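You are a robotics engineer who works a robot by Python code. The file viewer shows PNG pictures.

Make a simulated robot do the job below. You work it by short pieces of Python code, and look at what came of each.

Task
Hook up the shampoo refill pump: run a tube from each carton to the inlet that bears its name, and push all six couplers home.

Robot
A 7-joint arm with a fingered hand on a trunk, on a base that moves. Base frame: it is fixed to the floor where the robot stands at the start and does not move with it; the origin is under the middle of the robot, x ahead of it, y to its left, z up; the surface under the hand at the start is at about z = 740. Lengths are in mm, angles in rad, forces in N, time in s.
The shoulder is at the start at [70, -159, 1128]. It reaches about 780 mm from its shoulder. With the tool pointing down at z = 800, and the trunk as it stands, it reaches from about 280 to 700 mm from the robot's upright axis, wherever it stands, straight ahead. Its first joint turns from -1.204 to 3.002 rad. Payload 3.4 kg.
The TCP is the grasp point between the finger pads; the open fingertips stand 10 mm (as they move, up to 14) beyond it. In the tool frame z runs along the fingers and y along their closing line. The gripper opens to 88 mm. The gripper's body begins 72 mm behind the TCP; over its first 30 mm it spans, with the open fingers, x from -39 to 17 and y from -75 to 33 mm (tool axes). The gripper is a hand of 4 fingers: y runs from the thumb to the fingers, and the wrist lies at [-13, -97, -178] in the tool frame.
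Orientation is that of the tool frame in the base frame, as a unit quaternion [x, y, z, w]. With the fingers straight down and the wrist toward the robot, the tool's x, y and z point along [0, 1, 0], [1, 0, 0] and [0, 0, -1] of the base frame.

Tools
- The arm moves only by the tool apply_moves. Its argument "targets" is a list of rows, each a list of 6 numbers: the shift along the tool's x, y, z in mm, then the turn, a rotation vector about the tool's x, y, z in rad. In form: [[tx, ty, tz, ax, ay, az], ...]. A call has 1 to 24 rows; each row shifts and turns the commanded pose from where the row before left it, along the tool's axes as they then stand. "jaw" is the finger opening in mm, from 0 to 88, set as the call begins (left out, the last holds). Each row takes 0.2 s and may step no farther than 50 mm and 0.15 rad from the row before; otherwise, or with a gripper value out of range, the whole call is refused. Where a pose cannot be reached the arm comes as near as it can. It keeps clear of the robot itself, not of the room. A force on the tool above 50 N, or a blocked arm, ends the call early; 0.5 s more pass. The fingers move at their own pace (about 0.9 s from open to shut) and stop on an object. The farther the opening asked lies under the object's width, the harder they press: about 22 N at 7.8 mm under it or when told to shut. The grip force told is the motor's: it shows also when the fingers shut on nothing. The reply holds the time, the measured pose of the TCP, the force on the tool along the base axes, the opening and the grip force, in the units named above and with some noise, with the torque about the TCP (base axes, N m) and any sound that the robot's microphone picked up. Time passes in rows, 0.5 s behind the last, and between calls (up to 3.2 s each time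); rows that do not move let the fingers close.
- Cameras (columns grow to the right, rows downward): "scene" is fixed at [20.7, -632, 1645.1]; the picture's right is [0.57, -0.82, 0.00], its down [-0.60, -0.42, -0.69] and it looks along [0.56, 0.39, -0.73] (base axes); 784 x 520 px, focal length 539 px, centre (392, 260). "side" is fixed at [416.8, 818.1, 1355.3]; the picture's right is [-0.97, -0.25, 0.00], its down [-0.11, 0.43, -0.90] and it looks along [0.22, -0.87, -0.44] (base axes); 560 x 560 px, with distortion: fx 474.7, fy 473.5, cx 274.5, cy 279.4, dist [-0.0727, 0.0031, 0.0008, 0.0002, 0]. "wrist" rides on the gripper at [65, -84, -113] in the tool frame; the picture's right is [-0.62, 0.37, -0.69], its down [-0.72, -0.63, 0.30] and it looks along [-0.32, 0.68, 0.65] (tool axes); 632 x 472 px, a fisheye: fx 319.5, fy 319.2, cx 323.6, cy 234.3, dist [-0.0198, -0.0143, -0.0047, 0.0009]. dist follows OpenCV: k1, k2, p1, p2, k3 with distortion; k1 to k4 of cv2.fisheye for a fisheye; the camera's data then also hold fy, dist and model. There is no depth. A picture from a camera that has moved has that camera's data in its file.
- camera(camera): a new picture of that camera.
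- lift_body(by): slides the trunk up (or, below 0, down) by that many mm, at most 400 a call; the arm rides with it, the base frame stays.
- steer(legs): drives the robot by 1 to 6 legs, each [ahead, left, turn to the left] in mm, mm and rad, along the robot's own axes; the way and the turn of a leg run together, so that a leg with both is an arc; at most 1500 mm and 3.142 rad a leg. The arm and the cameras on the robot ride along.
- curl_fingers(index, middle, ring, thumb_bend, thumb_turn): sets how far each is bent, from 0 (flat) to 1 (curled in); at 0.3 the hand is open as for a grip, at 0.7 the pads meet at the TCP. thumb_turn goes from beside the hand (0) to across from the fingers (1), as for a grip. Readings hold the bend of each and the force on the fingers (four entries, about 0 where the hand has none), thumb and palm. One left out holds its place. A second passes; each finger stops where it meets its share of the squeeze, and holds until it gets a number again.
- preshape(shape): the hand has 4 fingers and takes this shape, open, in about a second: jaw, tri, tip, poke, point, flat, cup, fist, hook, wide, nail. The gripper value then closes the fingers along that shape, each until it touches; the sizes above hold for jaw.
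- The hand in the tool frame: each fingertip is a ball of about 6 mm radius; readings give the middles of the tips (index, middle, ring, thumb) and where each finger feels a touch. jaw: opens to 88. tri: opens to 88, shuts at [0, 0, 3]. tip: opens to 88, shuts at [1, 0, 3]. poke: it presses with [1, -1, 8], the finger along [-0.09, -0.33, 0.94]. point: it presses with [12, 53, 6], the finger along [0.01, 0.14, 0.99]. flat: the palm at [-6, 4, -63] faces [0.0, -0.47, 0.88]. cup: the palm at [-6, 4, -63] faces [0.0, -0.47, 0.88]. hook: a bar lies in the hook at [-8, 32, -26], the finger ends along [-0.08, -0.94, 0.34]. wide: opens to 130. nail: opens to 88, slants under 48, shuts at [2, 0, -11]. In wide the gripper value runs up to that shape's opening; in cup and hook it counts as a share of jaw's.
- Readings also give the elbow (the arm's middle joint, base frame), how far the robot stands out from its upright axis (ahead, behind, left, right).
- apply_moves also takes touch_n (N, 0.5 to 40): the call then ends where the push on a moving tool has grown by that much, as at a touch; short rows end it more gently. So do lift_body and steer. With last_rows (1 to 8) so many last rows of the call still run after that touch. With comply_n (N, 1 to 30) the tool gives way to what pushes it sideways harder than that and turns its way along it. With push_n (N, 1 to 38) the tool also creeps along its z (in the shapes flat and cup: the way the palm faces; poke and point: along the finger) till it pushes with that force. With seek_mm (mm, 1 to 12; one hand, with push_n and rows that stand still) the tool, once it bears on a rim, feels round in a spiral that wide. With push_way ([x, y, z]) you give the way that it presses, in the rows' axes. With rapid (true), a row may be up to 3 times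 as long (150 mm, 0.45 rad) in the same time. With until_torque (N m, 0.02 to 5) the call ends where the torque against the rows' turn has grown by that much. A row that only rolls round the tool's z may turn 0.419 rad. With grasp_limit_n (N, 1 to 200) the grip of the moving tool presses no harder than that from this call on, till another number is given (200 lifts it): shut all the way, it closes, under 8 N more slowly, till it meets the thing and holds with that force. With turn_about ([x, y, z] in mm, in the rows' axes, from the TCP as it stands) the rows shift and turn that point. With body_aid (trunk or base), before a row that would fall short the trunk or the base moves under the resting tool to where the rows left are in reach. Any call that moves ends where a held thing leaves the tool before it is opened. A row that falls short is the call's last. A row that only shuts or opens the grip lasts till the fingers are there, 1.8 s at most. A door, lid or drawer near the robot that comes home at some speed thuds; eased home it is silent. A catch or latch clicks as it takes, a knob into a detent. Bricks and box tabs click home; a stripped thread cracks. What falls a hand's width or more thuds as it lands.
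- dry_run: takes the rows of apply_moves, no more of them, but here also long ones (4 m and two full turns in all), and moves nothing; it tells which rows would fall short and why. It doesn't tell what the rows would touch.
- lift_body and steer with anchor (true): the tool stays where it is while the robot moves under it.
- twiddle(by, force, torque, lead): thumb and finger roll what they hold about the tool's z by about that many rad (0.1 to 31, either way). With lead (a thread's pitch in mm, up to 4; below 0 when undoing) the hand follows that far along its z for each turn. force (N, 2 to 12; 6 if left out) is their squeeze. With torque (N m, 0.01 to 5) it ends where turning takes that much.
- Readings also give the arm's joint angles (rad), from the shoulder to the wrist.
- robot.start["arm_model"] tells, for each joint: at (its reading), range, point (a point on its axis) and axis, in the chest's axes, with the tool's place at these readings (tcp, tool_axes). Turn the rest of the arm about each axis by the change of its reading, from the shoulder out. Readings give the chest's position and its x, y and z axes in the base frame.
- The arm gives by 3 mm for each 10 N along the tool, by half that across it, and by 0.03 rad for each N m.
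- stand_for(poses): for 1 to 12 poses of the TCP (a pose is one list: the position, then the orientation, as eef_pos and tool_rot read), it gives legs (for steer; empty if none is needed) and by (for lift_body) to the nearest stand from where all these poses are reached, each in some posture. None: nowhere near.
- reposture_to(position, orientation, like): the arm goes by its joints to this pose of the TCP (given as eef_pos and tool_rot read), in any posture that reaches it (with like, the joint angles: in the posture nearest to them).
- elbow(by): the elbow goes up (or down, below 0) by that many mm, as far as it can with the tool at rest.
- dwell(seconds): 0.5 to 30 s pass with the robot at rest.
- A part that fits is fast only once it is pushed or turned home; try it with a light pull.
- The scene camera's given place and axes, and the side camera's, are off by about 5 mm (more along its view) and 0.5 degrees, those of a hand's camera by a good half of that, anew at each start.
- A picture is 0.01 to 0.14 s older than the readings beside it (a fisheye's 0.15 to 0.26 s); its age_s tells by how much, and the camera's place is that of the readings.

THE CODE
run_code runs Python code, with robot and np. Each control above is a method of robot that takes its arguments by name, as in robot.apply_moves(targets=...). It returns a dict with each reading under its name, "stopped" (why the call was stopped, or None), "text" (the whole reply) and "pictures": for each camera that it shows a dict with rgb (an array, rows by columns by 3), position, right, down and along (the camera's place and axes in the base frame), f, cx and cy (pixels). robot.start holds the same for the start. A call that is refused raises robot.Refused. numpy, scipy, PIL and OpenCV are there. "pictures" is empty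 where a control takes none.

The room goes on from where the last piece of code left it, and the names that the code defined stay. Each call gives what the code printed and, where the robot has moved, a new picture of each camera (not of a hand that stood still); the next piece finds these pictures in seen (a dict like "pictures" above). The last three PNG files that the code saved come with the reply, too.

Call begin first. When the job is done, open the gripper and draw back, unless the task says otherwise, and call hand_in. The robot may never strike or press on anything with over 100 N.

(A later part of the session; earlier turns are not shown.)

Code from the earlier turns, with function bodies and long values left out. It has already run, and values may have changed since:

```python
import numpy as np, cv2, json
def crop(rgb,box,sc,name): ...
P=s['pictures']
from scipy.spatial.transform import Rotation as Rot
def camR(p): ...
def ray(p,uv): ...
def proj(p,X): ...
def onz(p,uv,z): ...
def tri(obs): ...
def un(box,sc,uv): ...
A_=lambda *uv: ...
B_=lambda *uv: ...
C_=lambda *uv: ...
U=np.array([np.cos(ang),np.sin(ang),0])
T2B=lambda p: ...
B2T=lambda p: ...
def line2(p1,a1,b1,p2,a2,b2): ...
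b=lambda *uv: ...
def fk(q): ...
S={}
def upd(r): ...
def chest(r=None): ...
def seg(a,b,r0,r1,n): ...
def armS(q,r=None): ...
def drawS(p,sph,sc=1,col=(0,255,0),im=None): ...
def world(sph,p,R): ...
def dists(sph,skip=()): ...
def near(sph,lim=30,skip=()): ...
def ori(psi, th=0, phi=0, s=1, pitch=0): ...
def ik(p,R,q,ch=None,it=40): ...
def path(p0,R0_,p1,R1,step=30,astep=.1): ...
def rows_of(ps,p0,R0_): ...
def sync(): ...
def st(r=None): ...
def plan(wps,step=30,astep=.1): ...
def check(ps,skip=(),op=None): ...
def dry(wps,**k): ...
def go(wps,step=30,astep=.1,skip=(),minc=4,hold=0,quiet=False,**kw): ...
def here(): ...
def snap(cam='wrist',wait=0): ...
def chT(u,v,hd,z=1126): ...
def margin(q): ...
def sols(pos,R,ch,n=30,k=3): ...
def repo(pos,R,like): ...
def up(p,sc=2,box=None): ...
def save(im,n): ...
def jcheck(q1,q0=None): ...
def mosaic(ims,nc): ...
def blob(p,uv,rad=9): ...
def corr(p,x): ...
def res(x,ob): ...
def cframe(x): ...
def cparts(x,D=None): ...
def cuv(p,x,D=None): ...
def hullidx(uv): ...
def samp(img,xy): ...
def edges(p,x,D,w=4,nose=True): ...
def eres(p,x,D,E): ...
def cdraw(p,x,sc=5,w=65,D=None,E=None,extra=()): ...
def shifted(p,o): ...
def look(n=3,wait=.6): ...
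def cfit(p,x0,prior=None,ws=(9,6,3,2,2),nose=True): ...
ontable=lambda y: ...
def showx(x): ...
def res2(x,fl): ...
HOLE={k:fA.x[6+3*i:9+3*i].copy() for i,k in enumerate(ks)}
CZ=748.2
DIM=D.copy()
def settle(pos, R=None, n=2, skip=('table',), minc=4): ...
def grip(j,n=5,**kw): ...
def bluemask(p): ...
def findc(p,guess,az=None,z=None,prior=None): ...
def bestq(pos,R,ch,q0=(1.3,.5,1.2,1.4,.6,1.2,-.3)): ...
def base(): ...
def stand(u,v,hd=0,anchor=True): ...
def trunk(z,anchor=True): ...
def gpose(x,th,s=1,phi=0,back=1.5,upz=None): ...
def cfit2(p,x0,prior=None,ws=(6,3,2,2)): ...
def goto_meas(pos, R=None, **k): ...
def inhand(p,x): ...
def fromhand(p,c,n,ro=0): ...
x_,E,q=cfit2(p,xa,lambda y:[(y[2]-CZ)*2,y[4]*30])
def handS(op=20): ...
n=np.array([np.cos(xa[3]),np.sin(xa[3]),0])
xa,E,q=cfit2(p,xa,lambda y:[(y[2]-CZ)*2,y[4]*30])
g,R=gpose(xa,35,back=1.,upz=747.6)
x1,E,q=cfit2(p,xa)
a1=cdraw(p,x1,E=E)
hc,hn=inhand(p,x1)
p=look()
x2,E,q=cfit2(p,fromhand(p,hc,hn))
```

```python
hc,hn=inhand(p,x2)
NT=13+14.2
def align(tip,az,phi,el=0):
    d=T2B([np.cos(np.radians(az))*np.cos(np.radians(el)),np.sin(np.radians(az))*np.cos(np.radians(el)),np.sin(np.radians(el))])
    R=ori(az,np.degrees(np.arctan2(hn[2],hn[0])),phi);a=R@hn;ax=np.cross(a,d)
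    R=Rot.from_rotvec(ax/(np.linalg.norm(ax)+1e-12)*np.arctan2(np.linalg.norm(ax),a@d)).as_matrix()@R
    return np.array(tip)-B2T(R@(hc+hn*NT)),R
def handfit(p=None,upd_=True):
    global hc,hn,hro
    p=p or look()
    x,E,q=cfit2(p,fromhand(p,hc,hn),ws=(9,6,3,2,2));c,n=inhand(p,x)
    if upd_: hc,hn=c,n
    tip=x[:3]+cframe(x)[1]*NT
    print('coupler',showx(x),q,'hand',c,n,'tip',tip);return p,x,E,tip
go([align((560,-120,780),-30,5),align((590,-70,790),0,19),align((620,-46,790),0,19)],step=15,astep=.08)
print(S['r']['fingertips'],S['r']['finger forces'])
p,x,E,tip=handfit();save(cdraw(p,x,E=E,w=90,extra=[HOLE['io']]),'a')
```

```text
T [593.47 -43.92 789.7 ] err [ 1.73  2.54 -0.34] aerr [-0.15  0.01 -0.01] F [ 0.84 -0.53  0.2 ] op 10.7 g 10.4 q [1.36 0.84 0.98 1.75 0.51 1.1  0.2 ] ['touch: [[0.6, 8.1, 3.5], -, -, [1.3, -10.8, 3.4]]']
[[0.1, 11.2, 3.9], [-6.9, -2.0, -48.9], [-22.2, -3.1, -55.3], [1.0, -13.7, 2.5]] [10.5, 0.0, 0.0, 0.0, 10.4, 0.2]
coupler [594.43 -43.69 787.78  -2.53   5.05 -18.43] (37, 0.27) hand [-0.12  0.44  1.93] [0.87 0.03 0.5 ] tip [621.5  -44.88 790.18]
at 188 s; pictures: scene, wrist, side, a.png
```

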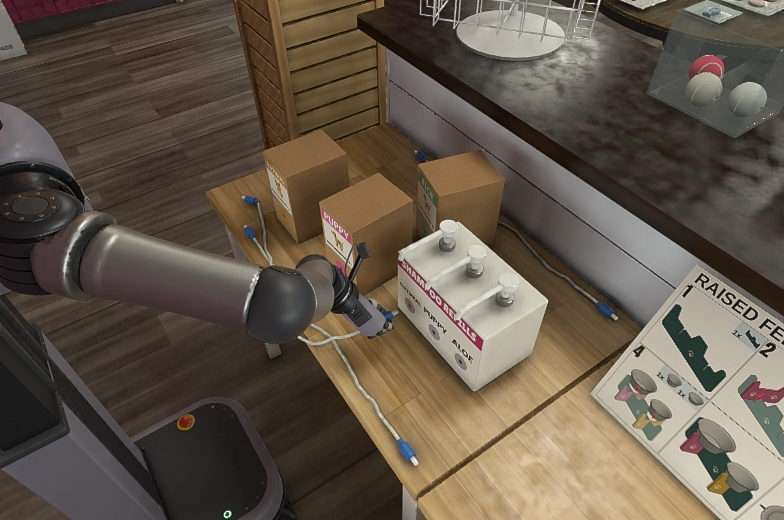

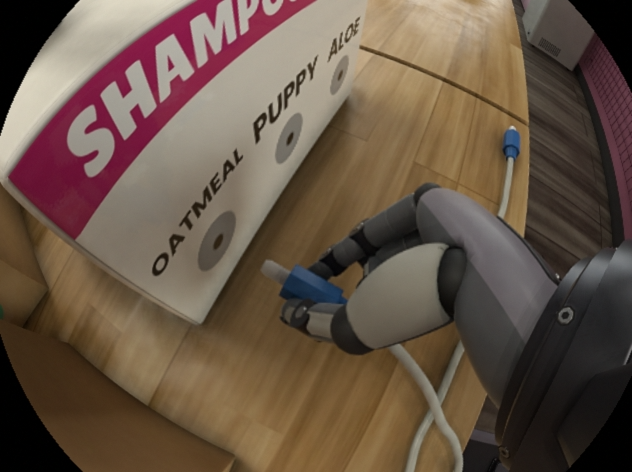

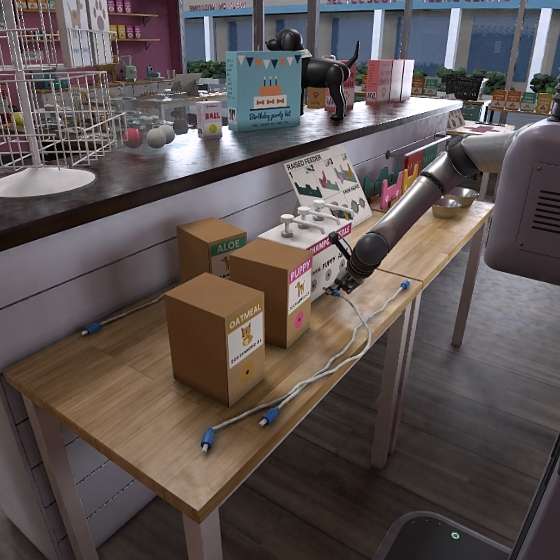

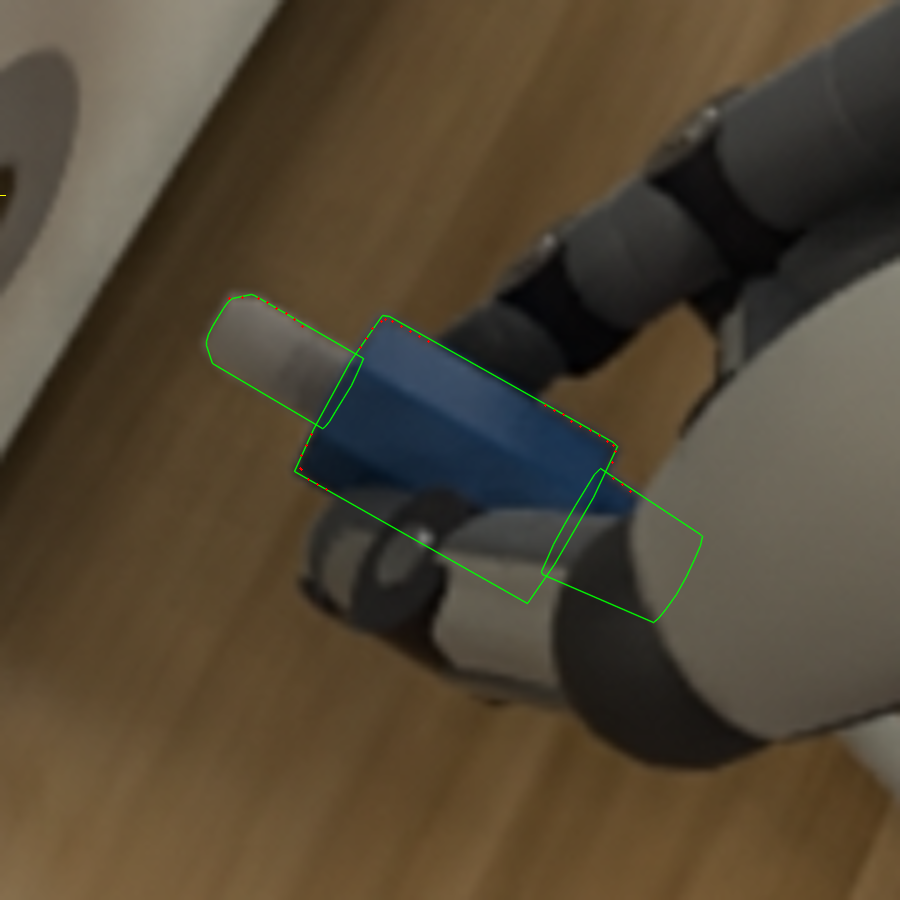

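```python
def thumbmask(p):
    if 'tips' not in p: return []
    t=p['tips'][3];g=(-t[1]-16)
    s=np.array(seg(t,(2,-32-g*.6,-35),6.8,9,8)+seg((2,-32-g*.6,-35),(3,-27,-72),11,13,4));s=world(s,p['tp'],p['tR'])
    return np.c_[proj(p,s[:,:3]),p['f']*s[:,3]/np.linalg.norm(s[:,:3]-p['position'],axis=1)+3]
def edges(p,x,D,w=4,nose=True):
    img=p['rgb'].astype(float);uv=cuv(p,x,D);hs=[hullidx(a) for a in uv];out=[];tm=thumbmask(p)
    polys=[a[h].astype(np.float32) for a,h in zip(uv,hs)]
    ts=np.arange(-w-1.5,w+1.51,.25)
    for k in range(3 if nose else 2):
        h=hs[k];cen=uv[k].mean(0)
        for i,j in zip(h,np.roll(h,-1)):
            A,B=uv[k][i],uv[k][j];L=np.linalg.norm(B-A)
            if L<.8: continue
            nn=np.array([B[1]-A[1],A[0]-B[0]])/L
            if nn@(A-cen)<0: nn=-nn
            m=max(1,int(L/1.5))
            for t in (np.arange(m)+.5)/m:
                P_=A+(B-A)*t
                if len(tm) and (np.linalg.norm(tm[:,:2]-P_,axis=1)<tm[:,2]).any(): continue
                if any(cv2.pointPolygonTest(polys[o],tuple(map(float,P_)),True)>-1.5 for o in range(3) if o!=k): continue
                c=samp(img,P_+ts[:,None]*nn);ci,co=c[:-12],c[12:]
                g=np.linalg.norm(c[9:-3]-c[3:-9],axis=1);ri=(ci[:,2]+3)/(ci[:,0]+3);ro=(co[:,2]+3)/(co[:,0]+3)
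                if k<2: ok=(ri>1.3)&(ro<1.2)
                else: ok=(ri>.78)&(ri<1.2)&(ci.min(1)>55)&(((ro<.72)&(ci[:,2]>co[:,2]+12))|((ro<1.2)&(np.abs(ci-co).mean(1)>22)))
                g=g*ok
                if g.max()<12: continue
                b=g.argmax()
                sl=slice(max(0,b-4),b+5);ww=np.maximum(g[sl]-.6*g.max(),0);d=(ts[6:-6][sl]*ww).sum()/ww.sum()
                out.append((k,i,j,P_+d*nn,nn))
    return out
def handfit(p=None,upd_=True,pw=1):
    global hc,hn
    p=p or look();tp=p['tips'];my=(tp[0][1]+tp[3][1])/2+.6
    def pr(y):
        c,n=inhand(p,y);return [pw*(c[1]-my)/1.0*.5,pw*n[1]/.04*.5]
    x,E,q=cfit2(p,fromhand(p,hc,hn),pr,ws=(7,4,3,2,2));c,n=inhand(p,x)
    if upd_: hc,hn=c,n
    tip=x[:3]+cframe(x)[1]*NT
    print('coupler',showx(x),q,'hand',c,n,'tip',tip);return p,x,E,tip
def holeres(p,keys=('io','ip','ia')):
    for k in keys:
        uv=proj(p,T2B(HOLE[k]));b_=blob(p,uv,6)
        if b_ is not None:
            o,d=ray(p,b_[0]);X=T2B(HOLE[k]);print(k,b_[0]-uv,'shift',B2T(o+d*((X-o)@d)-X))
holeres(p)
handfit(p,False,0)
p,x,E,tip=handfit(p);save(cdraw(p,x,E=E,w=110,extra=[HOLE['io']]),'a')
```

```text
io [-1.21  1.59] shift [ 0.18  1.02 -0.19]
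ip [-1.09  1.49] shift [ 0.27  0.95 -0.63]
ia [-0.41  0.58] shift [ 0.15  0.37 -0.43]
coupler [594.35 -43.53 788.26  -2.7    5.51 -18.31] (83, 0.44) hand [0.06 0.14 1.55] [0.87 0.03 0.49] tip [621.4  -44.81 790.87]
coupler [594.32 -43.47 788.47  -2.65   5.62 -18.07] (82, 0.44) hand [0.13 0.01 1.39] [0.87 0.03 0.49] tip [621.36 -44.72 791.13]
at 188 s; pictures: a.png
```

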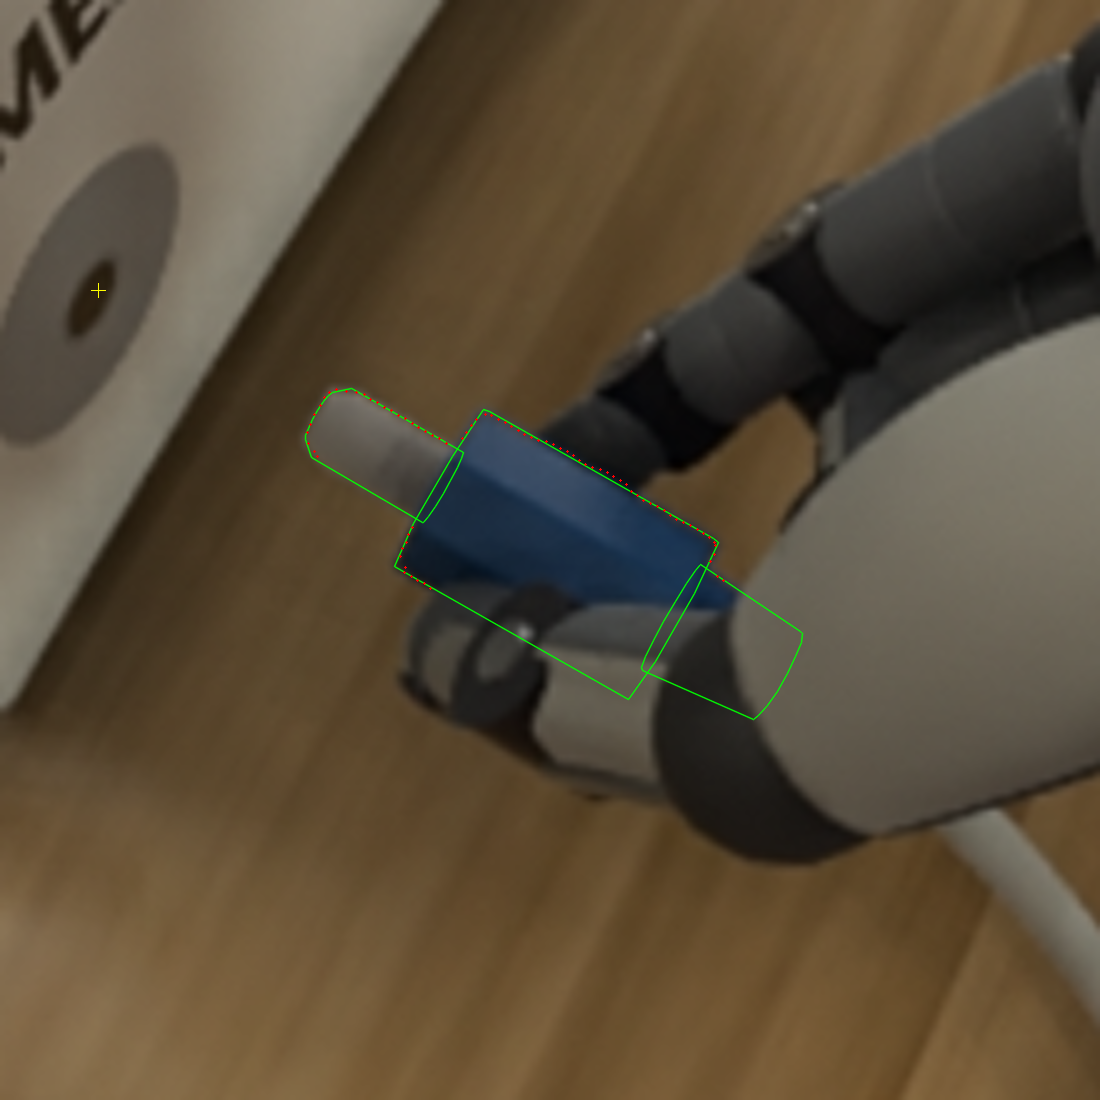

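```python
def holenow(p,k):
    uv=proj(p,T2B(HOLE[k]));b_=blob(p,uv,5);X=T2B(HOLE[k])
    if b_ is None or np.linalg.norm(b_[0]-uv)>6: print('hole not seen');return HOLE[k]
    o,d=ray(p,b_[0]);return B2T(o+d*((X-o)@d))
def aim(p,H,az,phi,gap,**k):
    d=np.array([np.cos(np.radians(az)),np.sin(np.radians(az)),0])
    pos,R=align(H-d*gap,az,phi)
    return go([(here()+pos-B2T(p['tp']),R@p['tR'].T@S['cR'])],step=6,astep=.04,**k)
H=holenow(p,'io');aim(p,H,0,19,10)
p,x,E,tip=handfit();H=holenow(p,'io');print('hole',H,'d',H-tip);a1=cdraw(p,x,E=E,w=80,extra=[HOLE['io']])
aim(p,H,0,19,3)
p,x,E,tip=handfit();H=holenow(p,'io');print('hole',H,'d',H-tip)
save(np.hstack([a1,cdraw(p,x,E=E,w=80,extra=[HOLE['io']])]),'a')
```

```text
T [613.01 -46.34 791.4 ] err [ 3.03  1.69 -0.33] aerr [ 0.03 -0.01 -0.09] F [-1.25  0.49  0.1 ] op 10.8 g 10.1 q [1.4  0.8  0.98 1.66 0.69 1.03 0.01] ['touch: [[-0.3, 8.7, 2.7], -, -, [0.1, -10.2, 3.2]]']
coupler [610.34 -45.74 788.19   3.11   3.34 -19.45] (84, 0.45) hand [-0.88  0.32  1.65] [ 0.89 -0.04  0.46] tip [637.46 -44.27 789.78]
hole [648.61 -45.96 790.04] d [11.15 -1.7   0.27]
T [619.53 -47.18 794.2 ] err [1.39 1.07 0.62] aerr [ 0.05 -0.12 -0.03] F [0.2  0.61 0.5 ] op 10.8 g 10.4 q [ 1.42  0.76  0.99  1.59  0.83  1.06 -0.05] ['touch: [[0.0, 8.2, 2.8], -, -, [0.3, -10.0, 2.4]]']
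coupler [621.17 -45.25 795.35  -1.41   4.85 -14.52] (76, 0.67) hand [ 1.73 -2.46 -1.14] [ 0.93 -0.05  0.38] tip [648.27 -45.91 797.65]
hole not seen
hole [649.45 -46.03 790.26] d [ 1.18 -0.11 -7.39]
at 192 s; pictures: scene, wrist, side, a.png
```

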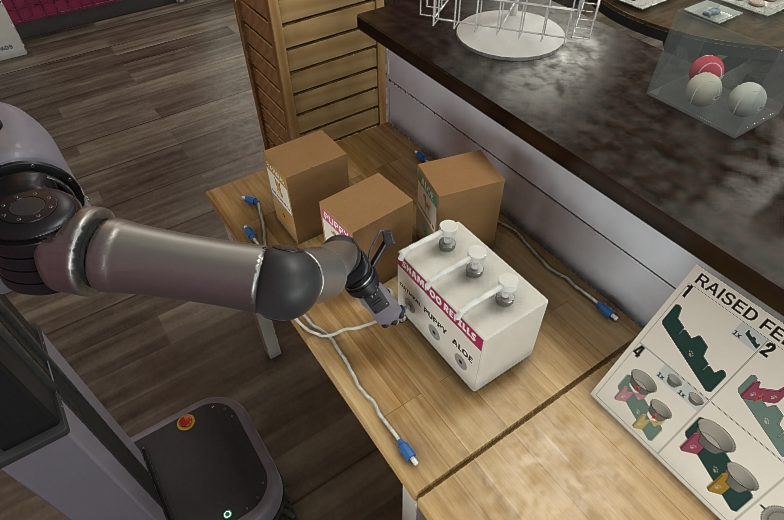

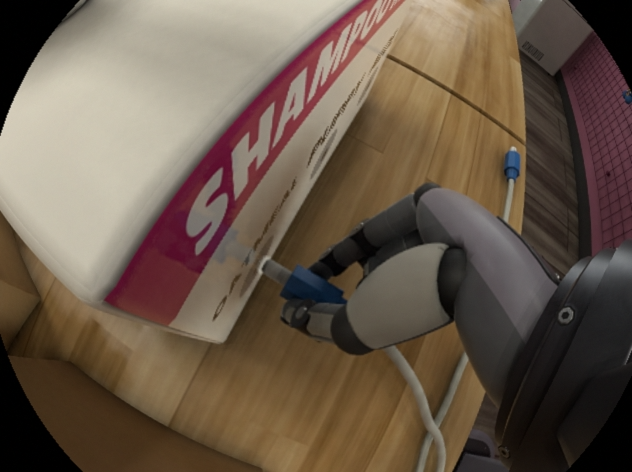

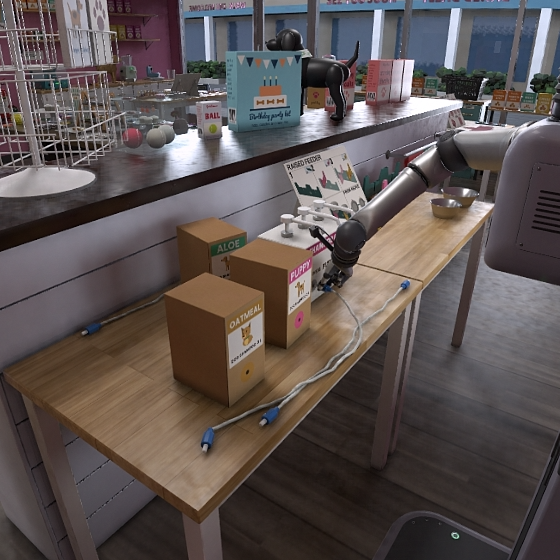

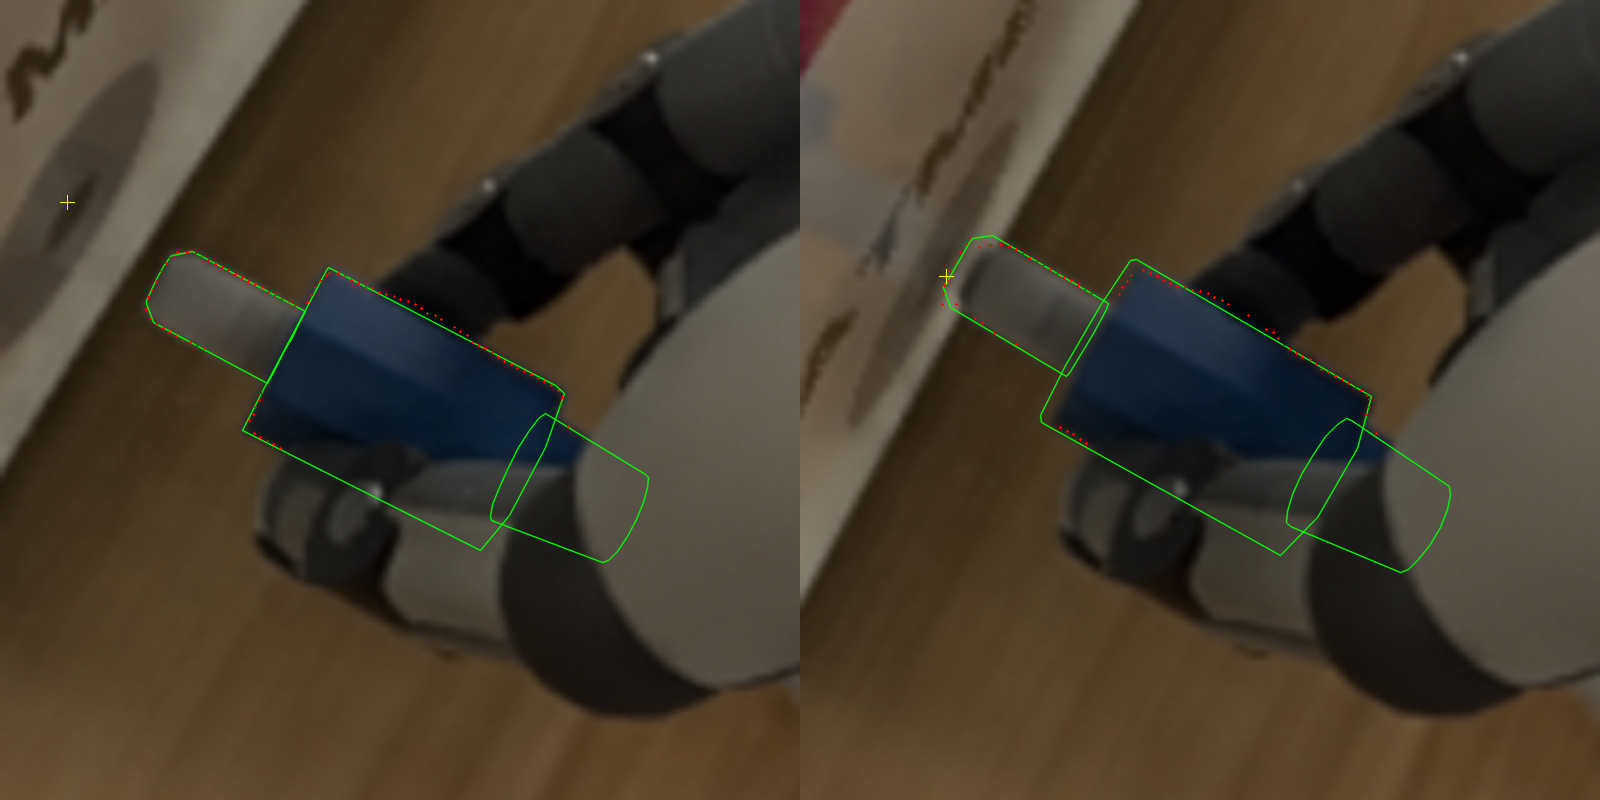

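```python
hc=np.array([-.3,.1,1.5]);hn=np.array([.875,0,.485]);hn/=np.linalg.norm(hn)
def tipnow(p=None):
    tp,tR=(p['tp'],p['tR']) if p else (S['p'],S['R']);return B2T(tp+tR@(hc+hn*NT))
print(tipnow(p),B2T(p['tR']@hn))
e=HOLE['io']-tipnow(p);e[0]=0;print(e)
go([(here()+e,None)],hold=1)
def creep(d,n,step=1.,fmax=3,skip=()):
    for i in range(n):
        go([(here()+np.array(d)*step,None)],hold=3,quiet=True,minc=-3,skip=skip)
        r=S['r'];F=B2T(r['mean force']);print(i,'tip',tipnow(),'F',F,'g',r['grasp_force'],r['fingertips'][0],r['fingertips'][3],[l for l in r['text'].split('\n') if 'sound' in l or 'heard' in l])
        if -F@np.array(d)>fmax: break
creep((1,0,0),8,1.2,2.5)
p=look();save(cdraw(p,fromhand(p,hc,hn),w=80,extra=[HOLE['io']]),'a')
```

```text
[647.63 -47.4  790.27] [ 1.   -0.03 -0.04]
[ 0.    1.37 -0.  ]
T [619.56 -46.41 793.8 ] err [1.43 0.46 0.23] aerr [-0.26 -0.27 -0.12] F [-0.14  0.37  0.  ] op 10.9 g 9.4 q [ 1.42  0.75  0.99  1.59  0.82  1.07 -0.05] ['touch: [[1.5, 7.6, 2.2], -, -, [1.3, -9.8, 2.8]]']
0 tip [648.39 -46.45 791.62] F [-0.07 -0.03  0.  ] g 10.2 [0.1, 11.2, 3.9] [1.2, -14.5, 2.1] []
1 tip [650.56 -47.66 791.32] F [-0.07  0.18 -0.28] g 9.7 [0.1, 11.2, 3.9] [1.2, -14.5, 2.1] []
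2 tip [650.99 -47.39 791.72] F [-0.13  0.14 -0.21] g 9.6 [0.1, 11.2, 3.9] [1.2, -14.5, 2.1] []
3 tip [652.06 -47.09 791.42] F [-1.9  -0.34 -0.63] g 21.4 [0.1, 11.2, 3.9] [0.1, -12.5, 1.9] []
4 tip [652.35 -47.3  791.62] F [-4.19  0.22 -0.8 ] g 22.0 [0.1, 11.2, 3.9] [0.3, -12.2, 1.7] []
at 198 s; pictures: scene, wrist, side, a.png
```

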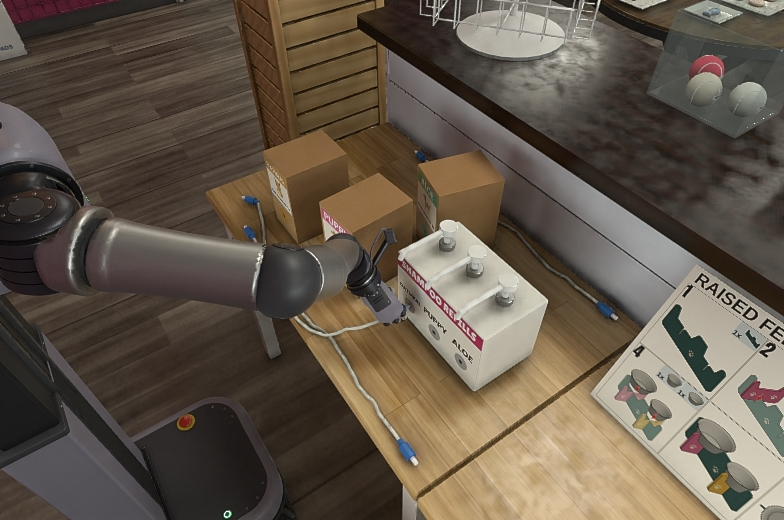

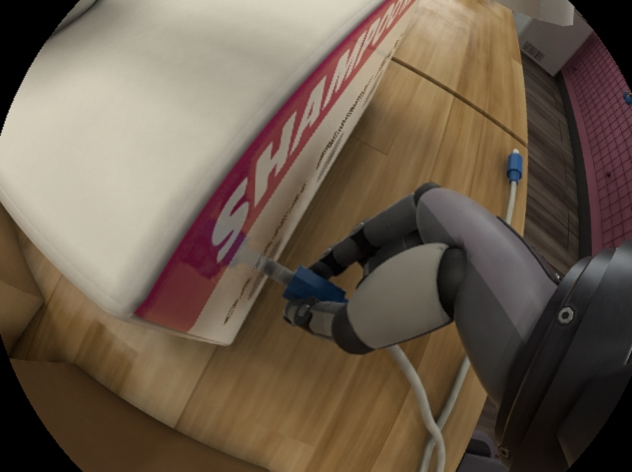

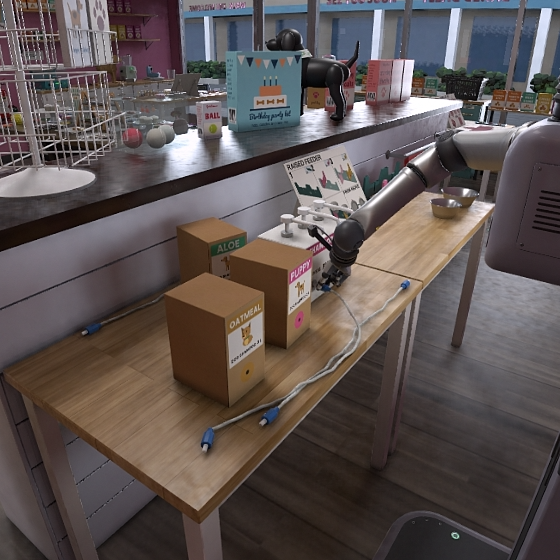

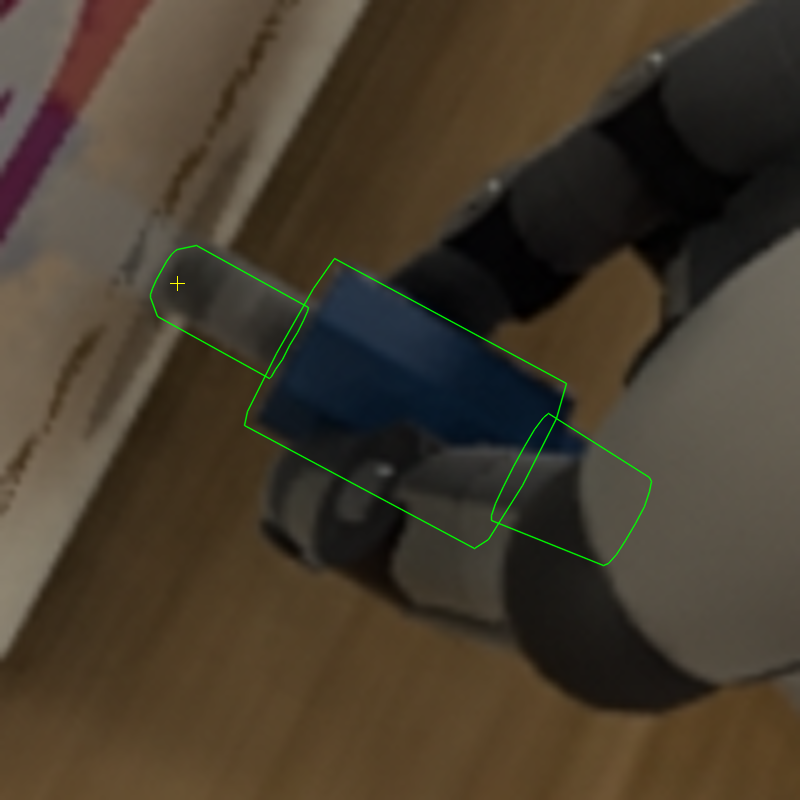

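```python
print(near(world(handS(12),S['p']+U*13,S['R'])))
go([(here()+[-4,0,0],None)],hold=1)
go([(here()+[0,1.3,-1.5],None)],hold=1)
creep((1,0,0),8,1.2,3)
p=look();save(cdraw(p,fromhand(p,hc,hn),w=80,extra=[HOLE['io']]),'a')
```

```text
{'pump': (4.1, 26), 'sp0': (8.1, 57)}
T [622.47 -47.02 794.1 ] err [ 2.33 -0.15  0.53] aerr [-0.26 -0.27 -0.12] F [ 0.2  -0.24 -0.6 ] op 9.2 g 9.9 q [ 1.42  0.75  0.99  1.58  0.83  1.06 -0.05] ['touch: [[0.7, 8.4, 4.1], -, -, [1.2, -9.3, 2.8]]']
T [621.45 -44.63 791.6 ] err [ 1.31  0.95 -0.47] aerr [-0.26 -0.27 -0.12] F [-0.7  -0.69 -0.5 ] op 8.6 g 10.1 q [ 1.41  0.74  0.99  1.57  0.83  1.06 -0.05] ['touch: [[1.5, 7.8, 5.1], -, -, [2.3, -8.7, 2.7]]']
0 tip [650.88 -46.26 789.92] F [-0.1   0.07  0.11] g 9.8 [-0.2, 11.3, 3.8] [1.8, -12.4, 3.1] []
1 tip [650.88 -45.4  789.62] F [-0.69 -0.12 -0.01] g 9.6 [-0.2, 11.3, 3.8] [0.7, -13.4, 3.6] []
2 tip [653.23 -45.19 788.8 ] F [-2.1  -1.23 -1.69] g 22.5 [0.2, 11.6, 3.9] [-1.0, -12.3, 2.6] []
3 tip [653.46 -45.15 788.91] F [-3.35 -0.27 -1.33] g 21.1 [0.0, 11.7, 3.9] [0.3, -11.6, 1.8] []
at 204 s; pictures: scene, wrist, side, a.png
```

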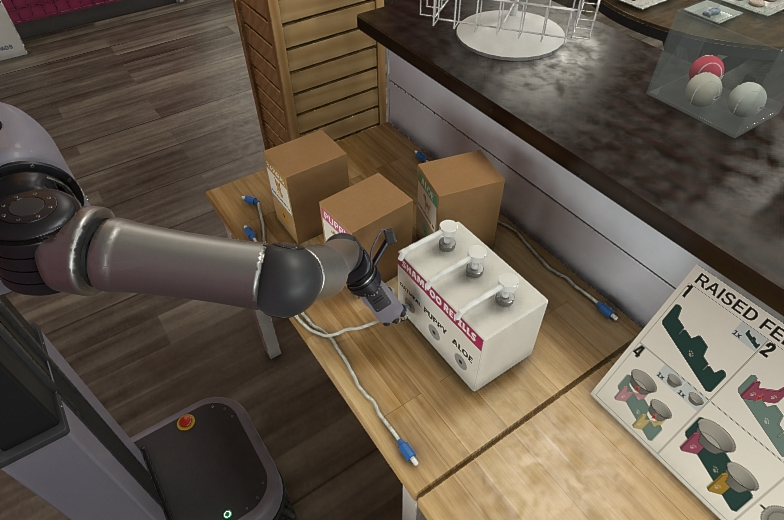

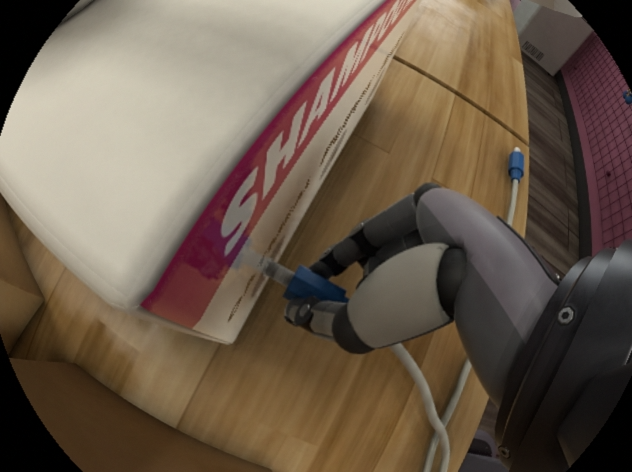

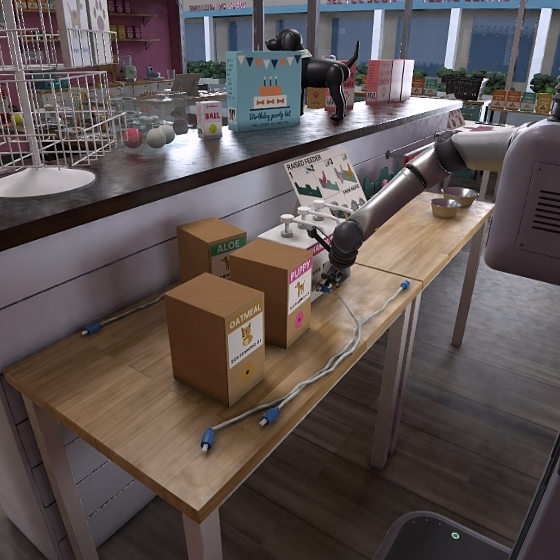

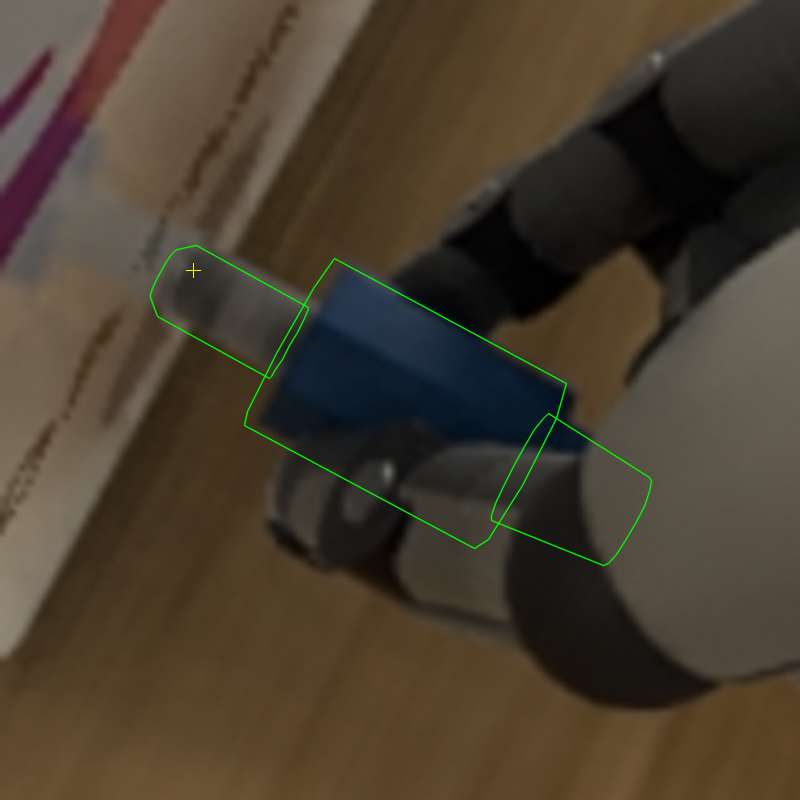

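```python
def avgpic(cam,n=6):
    ps=[robot.camera(camera=cam)['pictures'][cam] for _ in range(n)];p=dict(ps[0]);p['rgb']=np.mean([a['rgb'] for a in ps],0).round().astype(np.uint8);return p
def zoom(p,X,w=25,sc=14,gain=1.):
    c=proj(p,T2B(X)).round().astype(int);H_,W_=p['rgb'].shape[:2];x0,y0=np.clip(c[0]-w,0,W_-2*w),np.clip(c[1]-w,0,H_-2*w)
    return np.clip(up(p,sc,(x0,y0,x0+2*w,y0+2*w))*gain,0,255).astype(np.uint8)
sc_=avgpic('scene');sd_=avgpic('side')
save(mosaic([zoom(P['scene'],HOLE['io']),zoom(sc_,HOLE['io']),zoom(P['side'],HOLE['io']),zoom(sd_,HOLE['io'])],2),'a')
save(zoom(p,HOLE['io'],45,12,2.),'b')
```

```text
at 204 s; pictures: a.png, b.png
```

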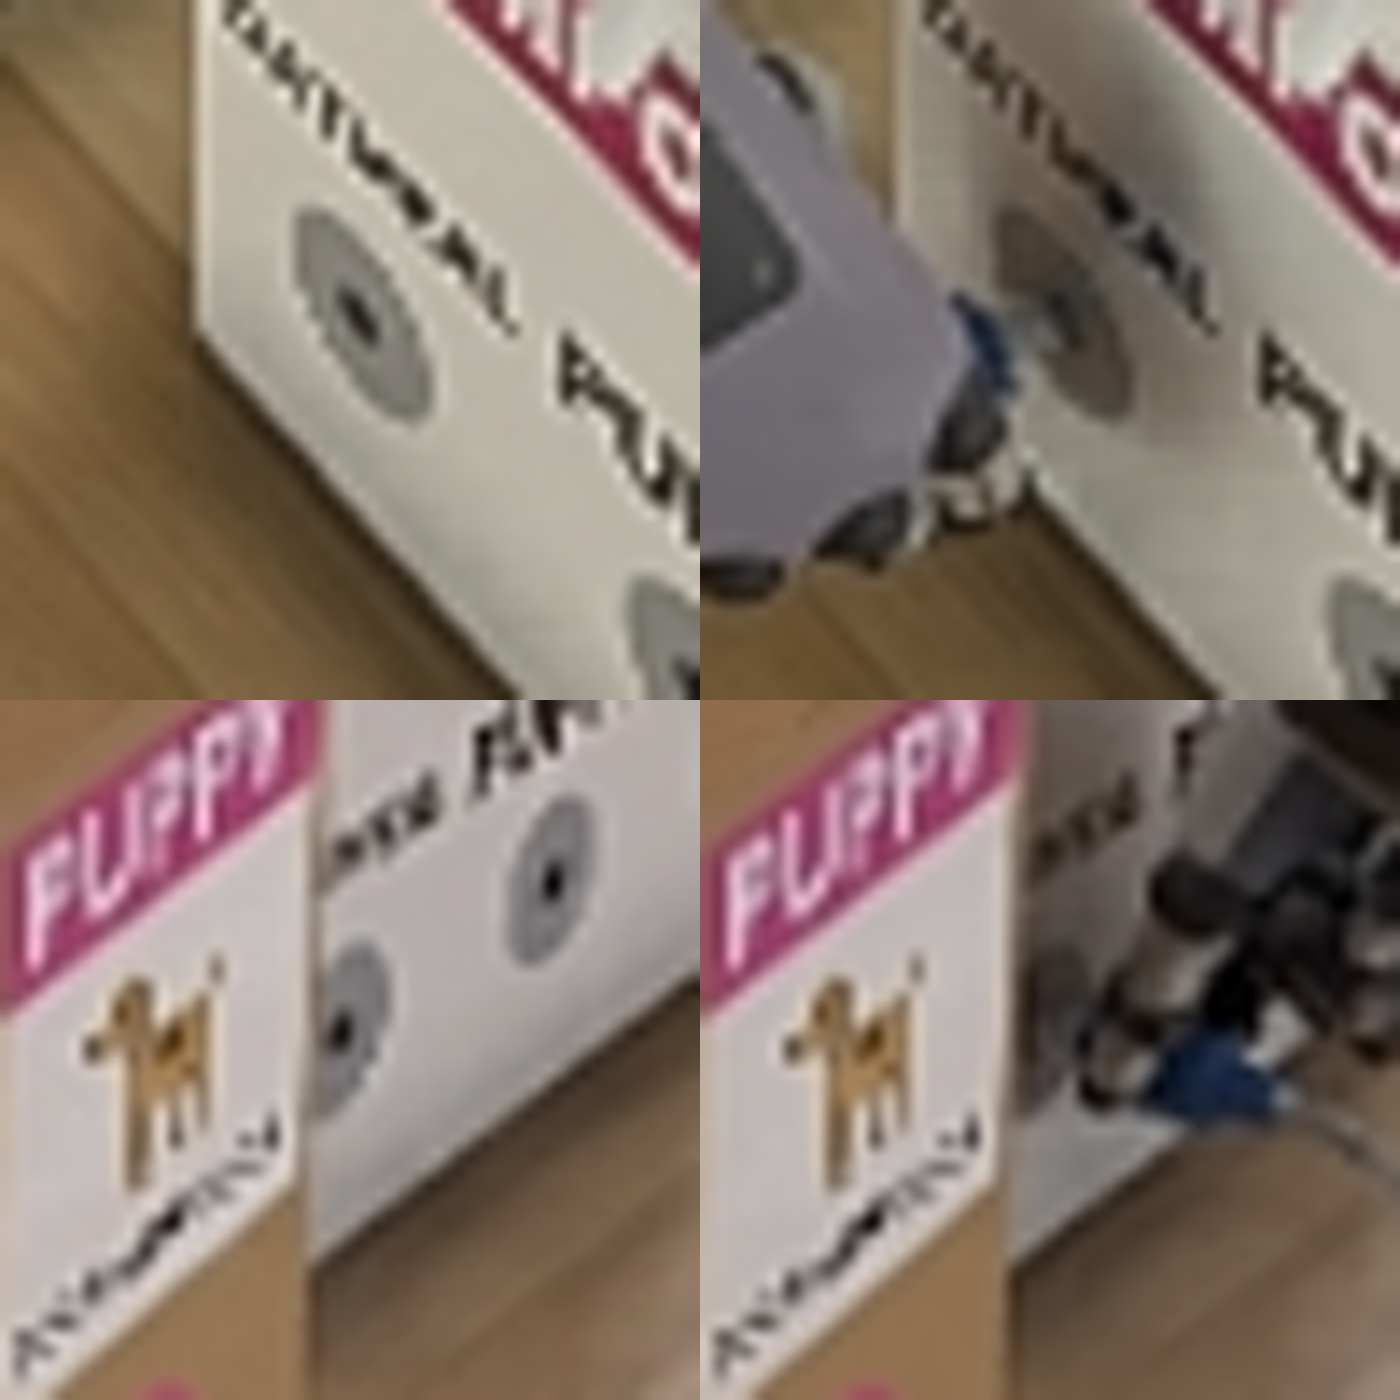

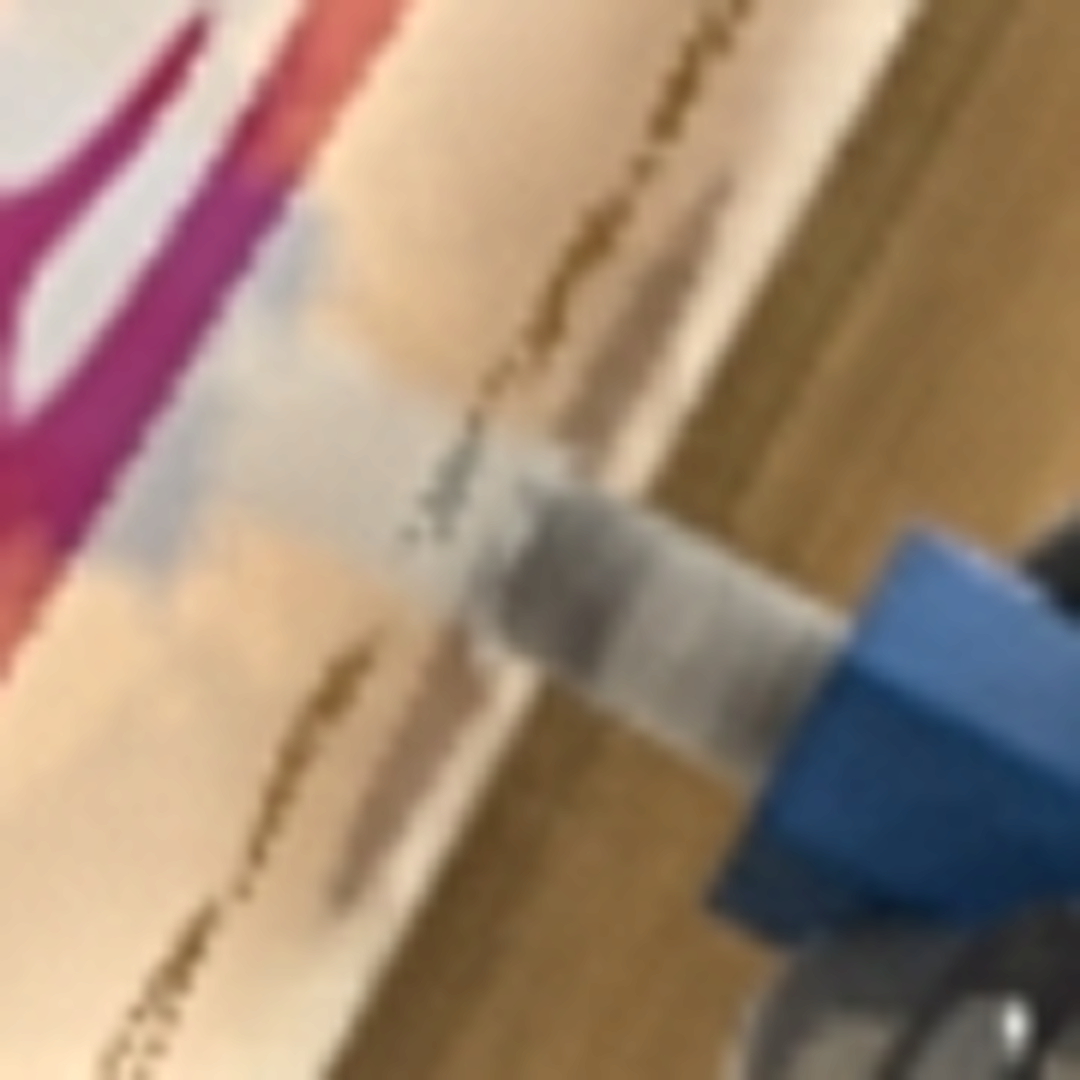

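```python
creep((1,0,0),8,1.0,9)
p=look();save(np.hstack([zoom(p,HOLE['io']-[15,0,0],60,8,2.)]),'a');print(S['r']['text'])
```

```text
0 tip [654.8  -46.94 788.97] F [-1.88  0.13 -1.49] g 21.5 [0.0, 11.7, 3.9] [0.9, -12.2, 1.3] []
1 tip [655.36 -45.33 789.57] F [-3.28  0.87 -1.35] g 22.7 [0.0, 11.7, 3.9] [0.9, -12.2, 1.3] []
2 tip [655.88 -45.58 789.47] F [-4.17  0.97 -1.71] g 21.9 [0.0, 11.7, 3.9] [0.9, -12.2, 1.3] []
3 tip [656.69 -46.93 788.46] F [-4.8   0.82 -1.62] g 21.8 [0.0, 11.7, 3.9] [0.9, -12.2, 1.3] []
4 tip [657.33 -47.27 788.85] F [-5.21  0.67 -1.81] g 21.7 [0.0, 11.7, 3.9] [-0.3, -11.9, 1.7] []
5 tip [659.06 -46.18 788.85] F [-4.33  0.22 -2.03] g 21.9 [0.0, 11.7, 3.9] [1.1, -12.3, 2.2] []
6 tip [658.9  -46.01 788.34] F [-5.82  0.94 -1.36] g 21.6 [0.0, 11.7, 3.9] [0.2, -11.5, 2.3] []
7 tip [659.02 -46.09 788.35] F [-5.77  0.73 -1.36] g 22.6 [0.0, 11.7, 3.9] [0.2, -11.5, 2.3] []
time_s: 212.0
eef_pos: [574.1, -266.9, 791.1]
tool_rot: [0.934, -0.231, 0.25, -0.109]
ft_force: [-5.0, 2.3, -2.2]
mean force: [-5.29, 2.48, -2.08]
torque: [0.01, 0.0, 0.01]
opening: 8.9
grasp_force: 22.0
shape: tip
bend: [0.64, 1.0, 1.0, 0.64, 1.0]
finger forces: [21.8, 0.0, 0.0, 0.0, 21.2, 0.0]
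fingertips: [[0.0, 11.7, 3.9], [-7.0, -1.6, -48.7], [-22.2, -3.1, -55.3], [0.2, -11.5, 2.3]]
touch: [[-0.4, 9.1, 3.8], -, -, [-0.1, -9.0, 1.8]]
joint angles: [1.41, 0.716, 0.998, 1.517, 0.86, 1.045, -0.084]
elbow: [298.9, -277.7, 1155.9]
trunk travel left (down, up): [-828.0, 12.0]
robot x, y, heading: [142.3, 132.2, -0.366]
stands out: [568.0, 252.0, 260.0, 402.0]
chest position: [142.6, 127.4, 1206.8]
chest axes: [[0.9339, -0.3575, 0.0001], [0.3575, 0.9339, 0.0013], [-0.0006, -0.0012, 1.0]]
at 212 s; pictures: scene, wrist, side, a.png
```

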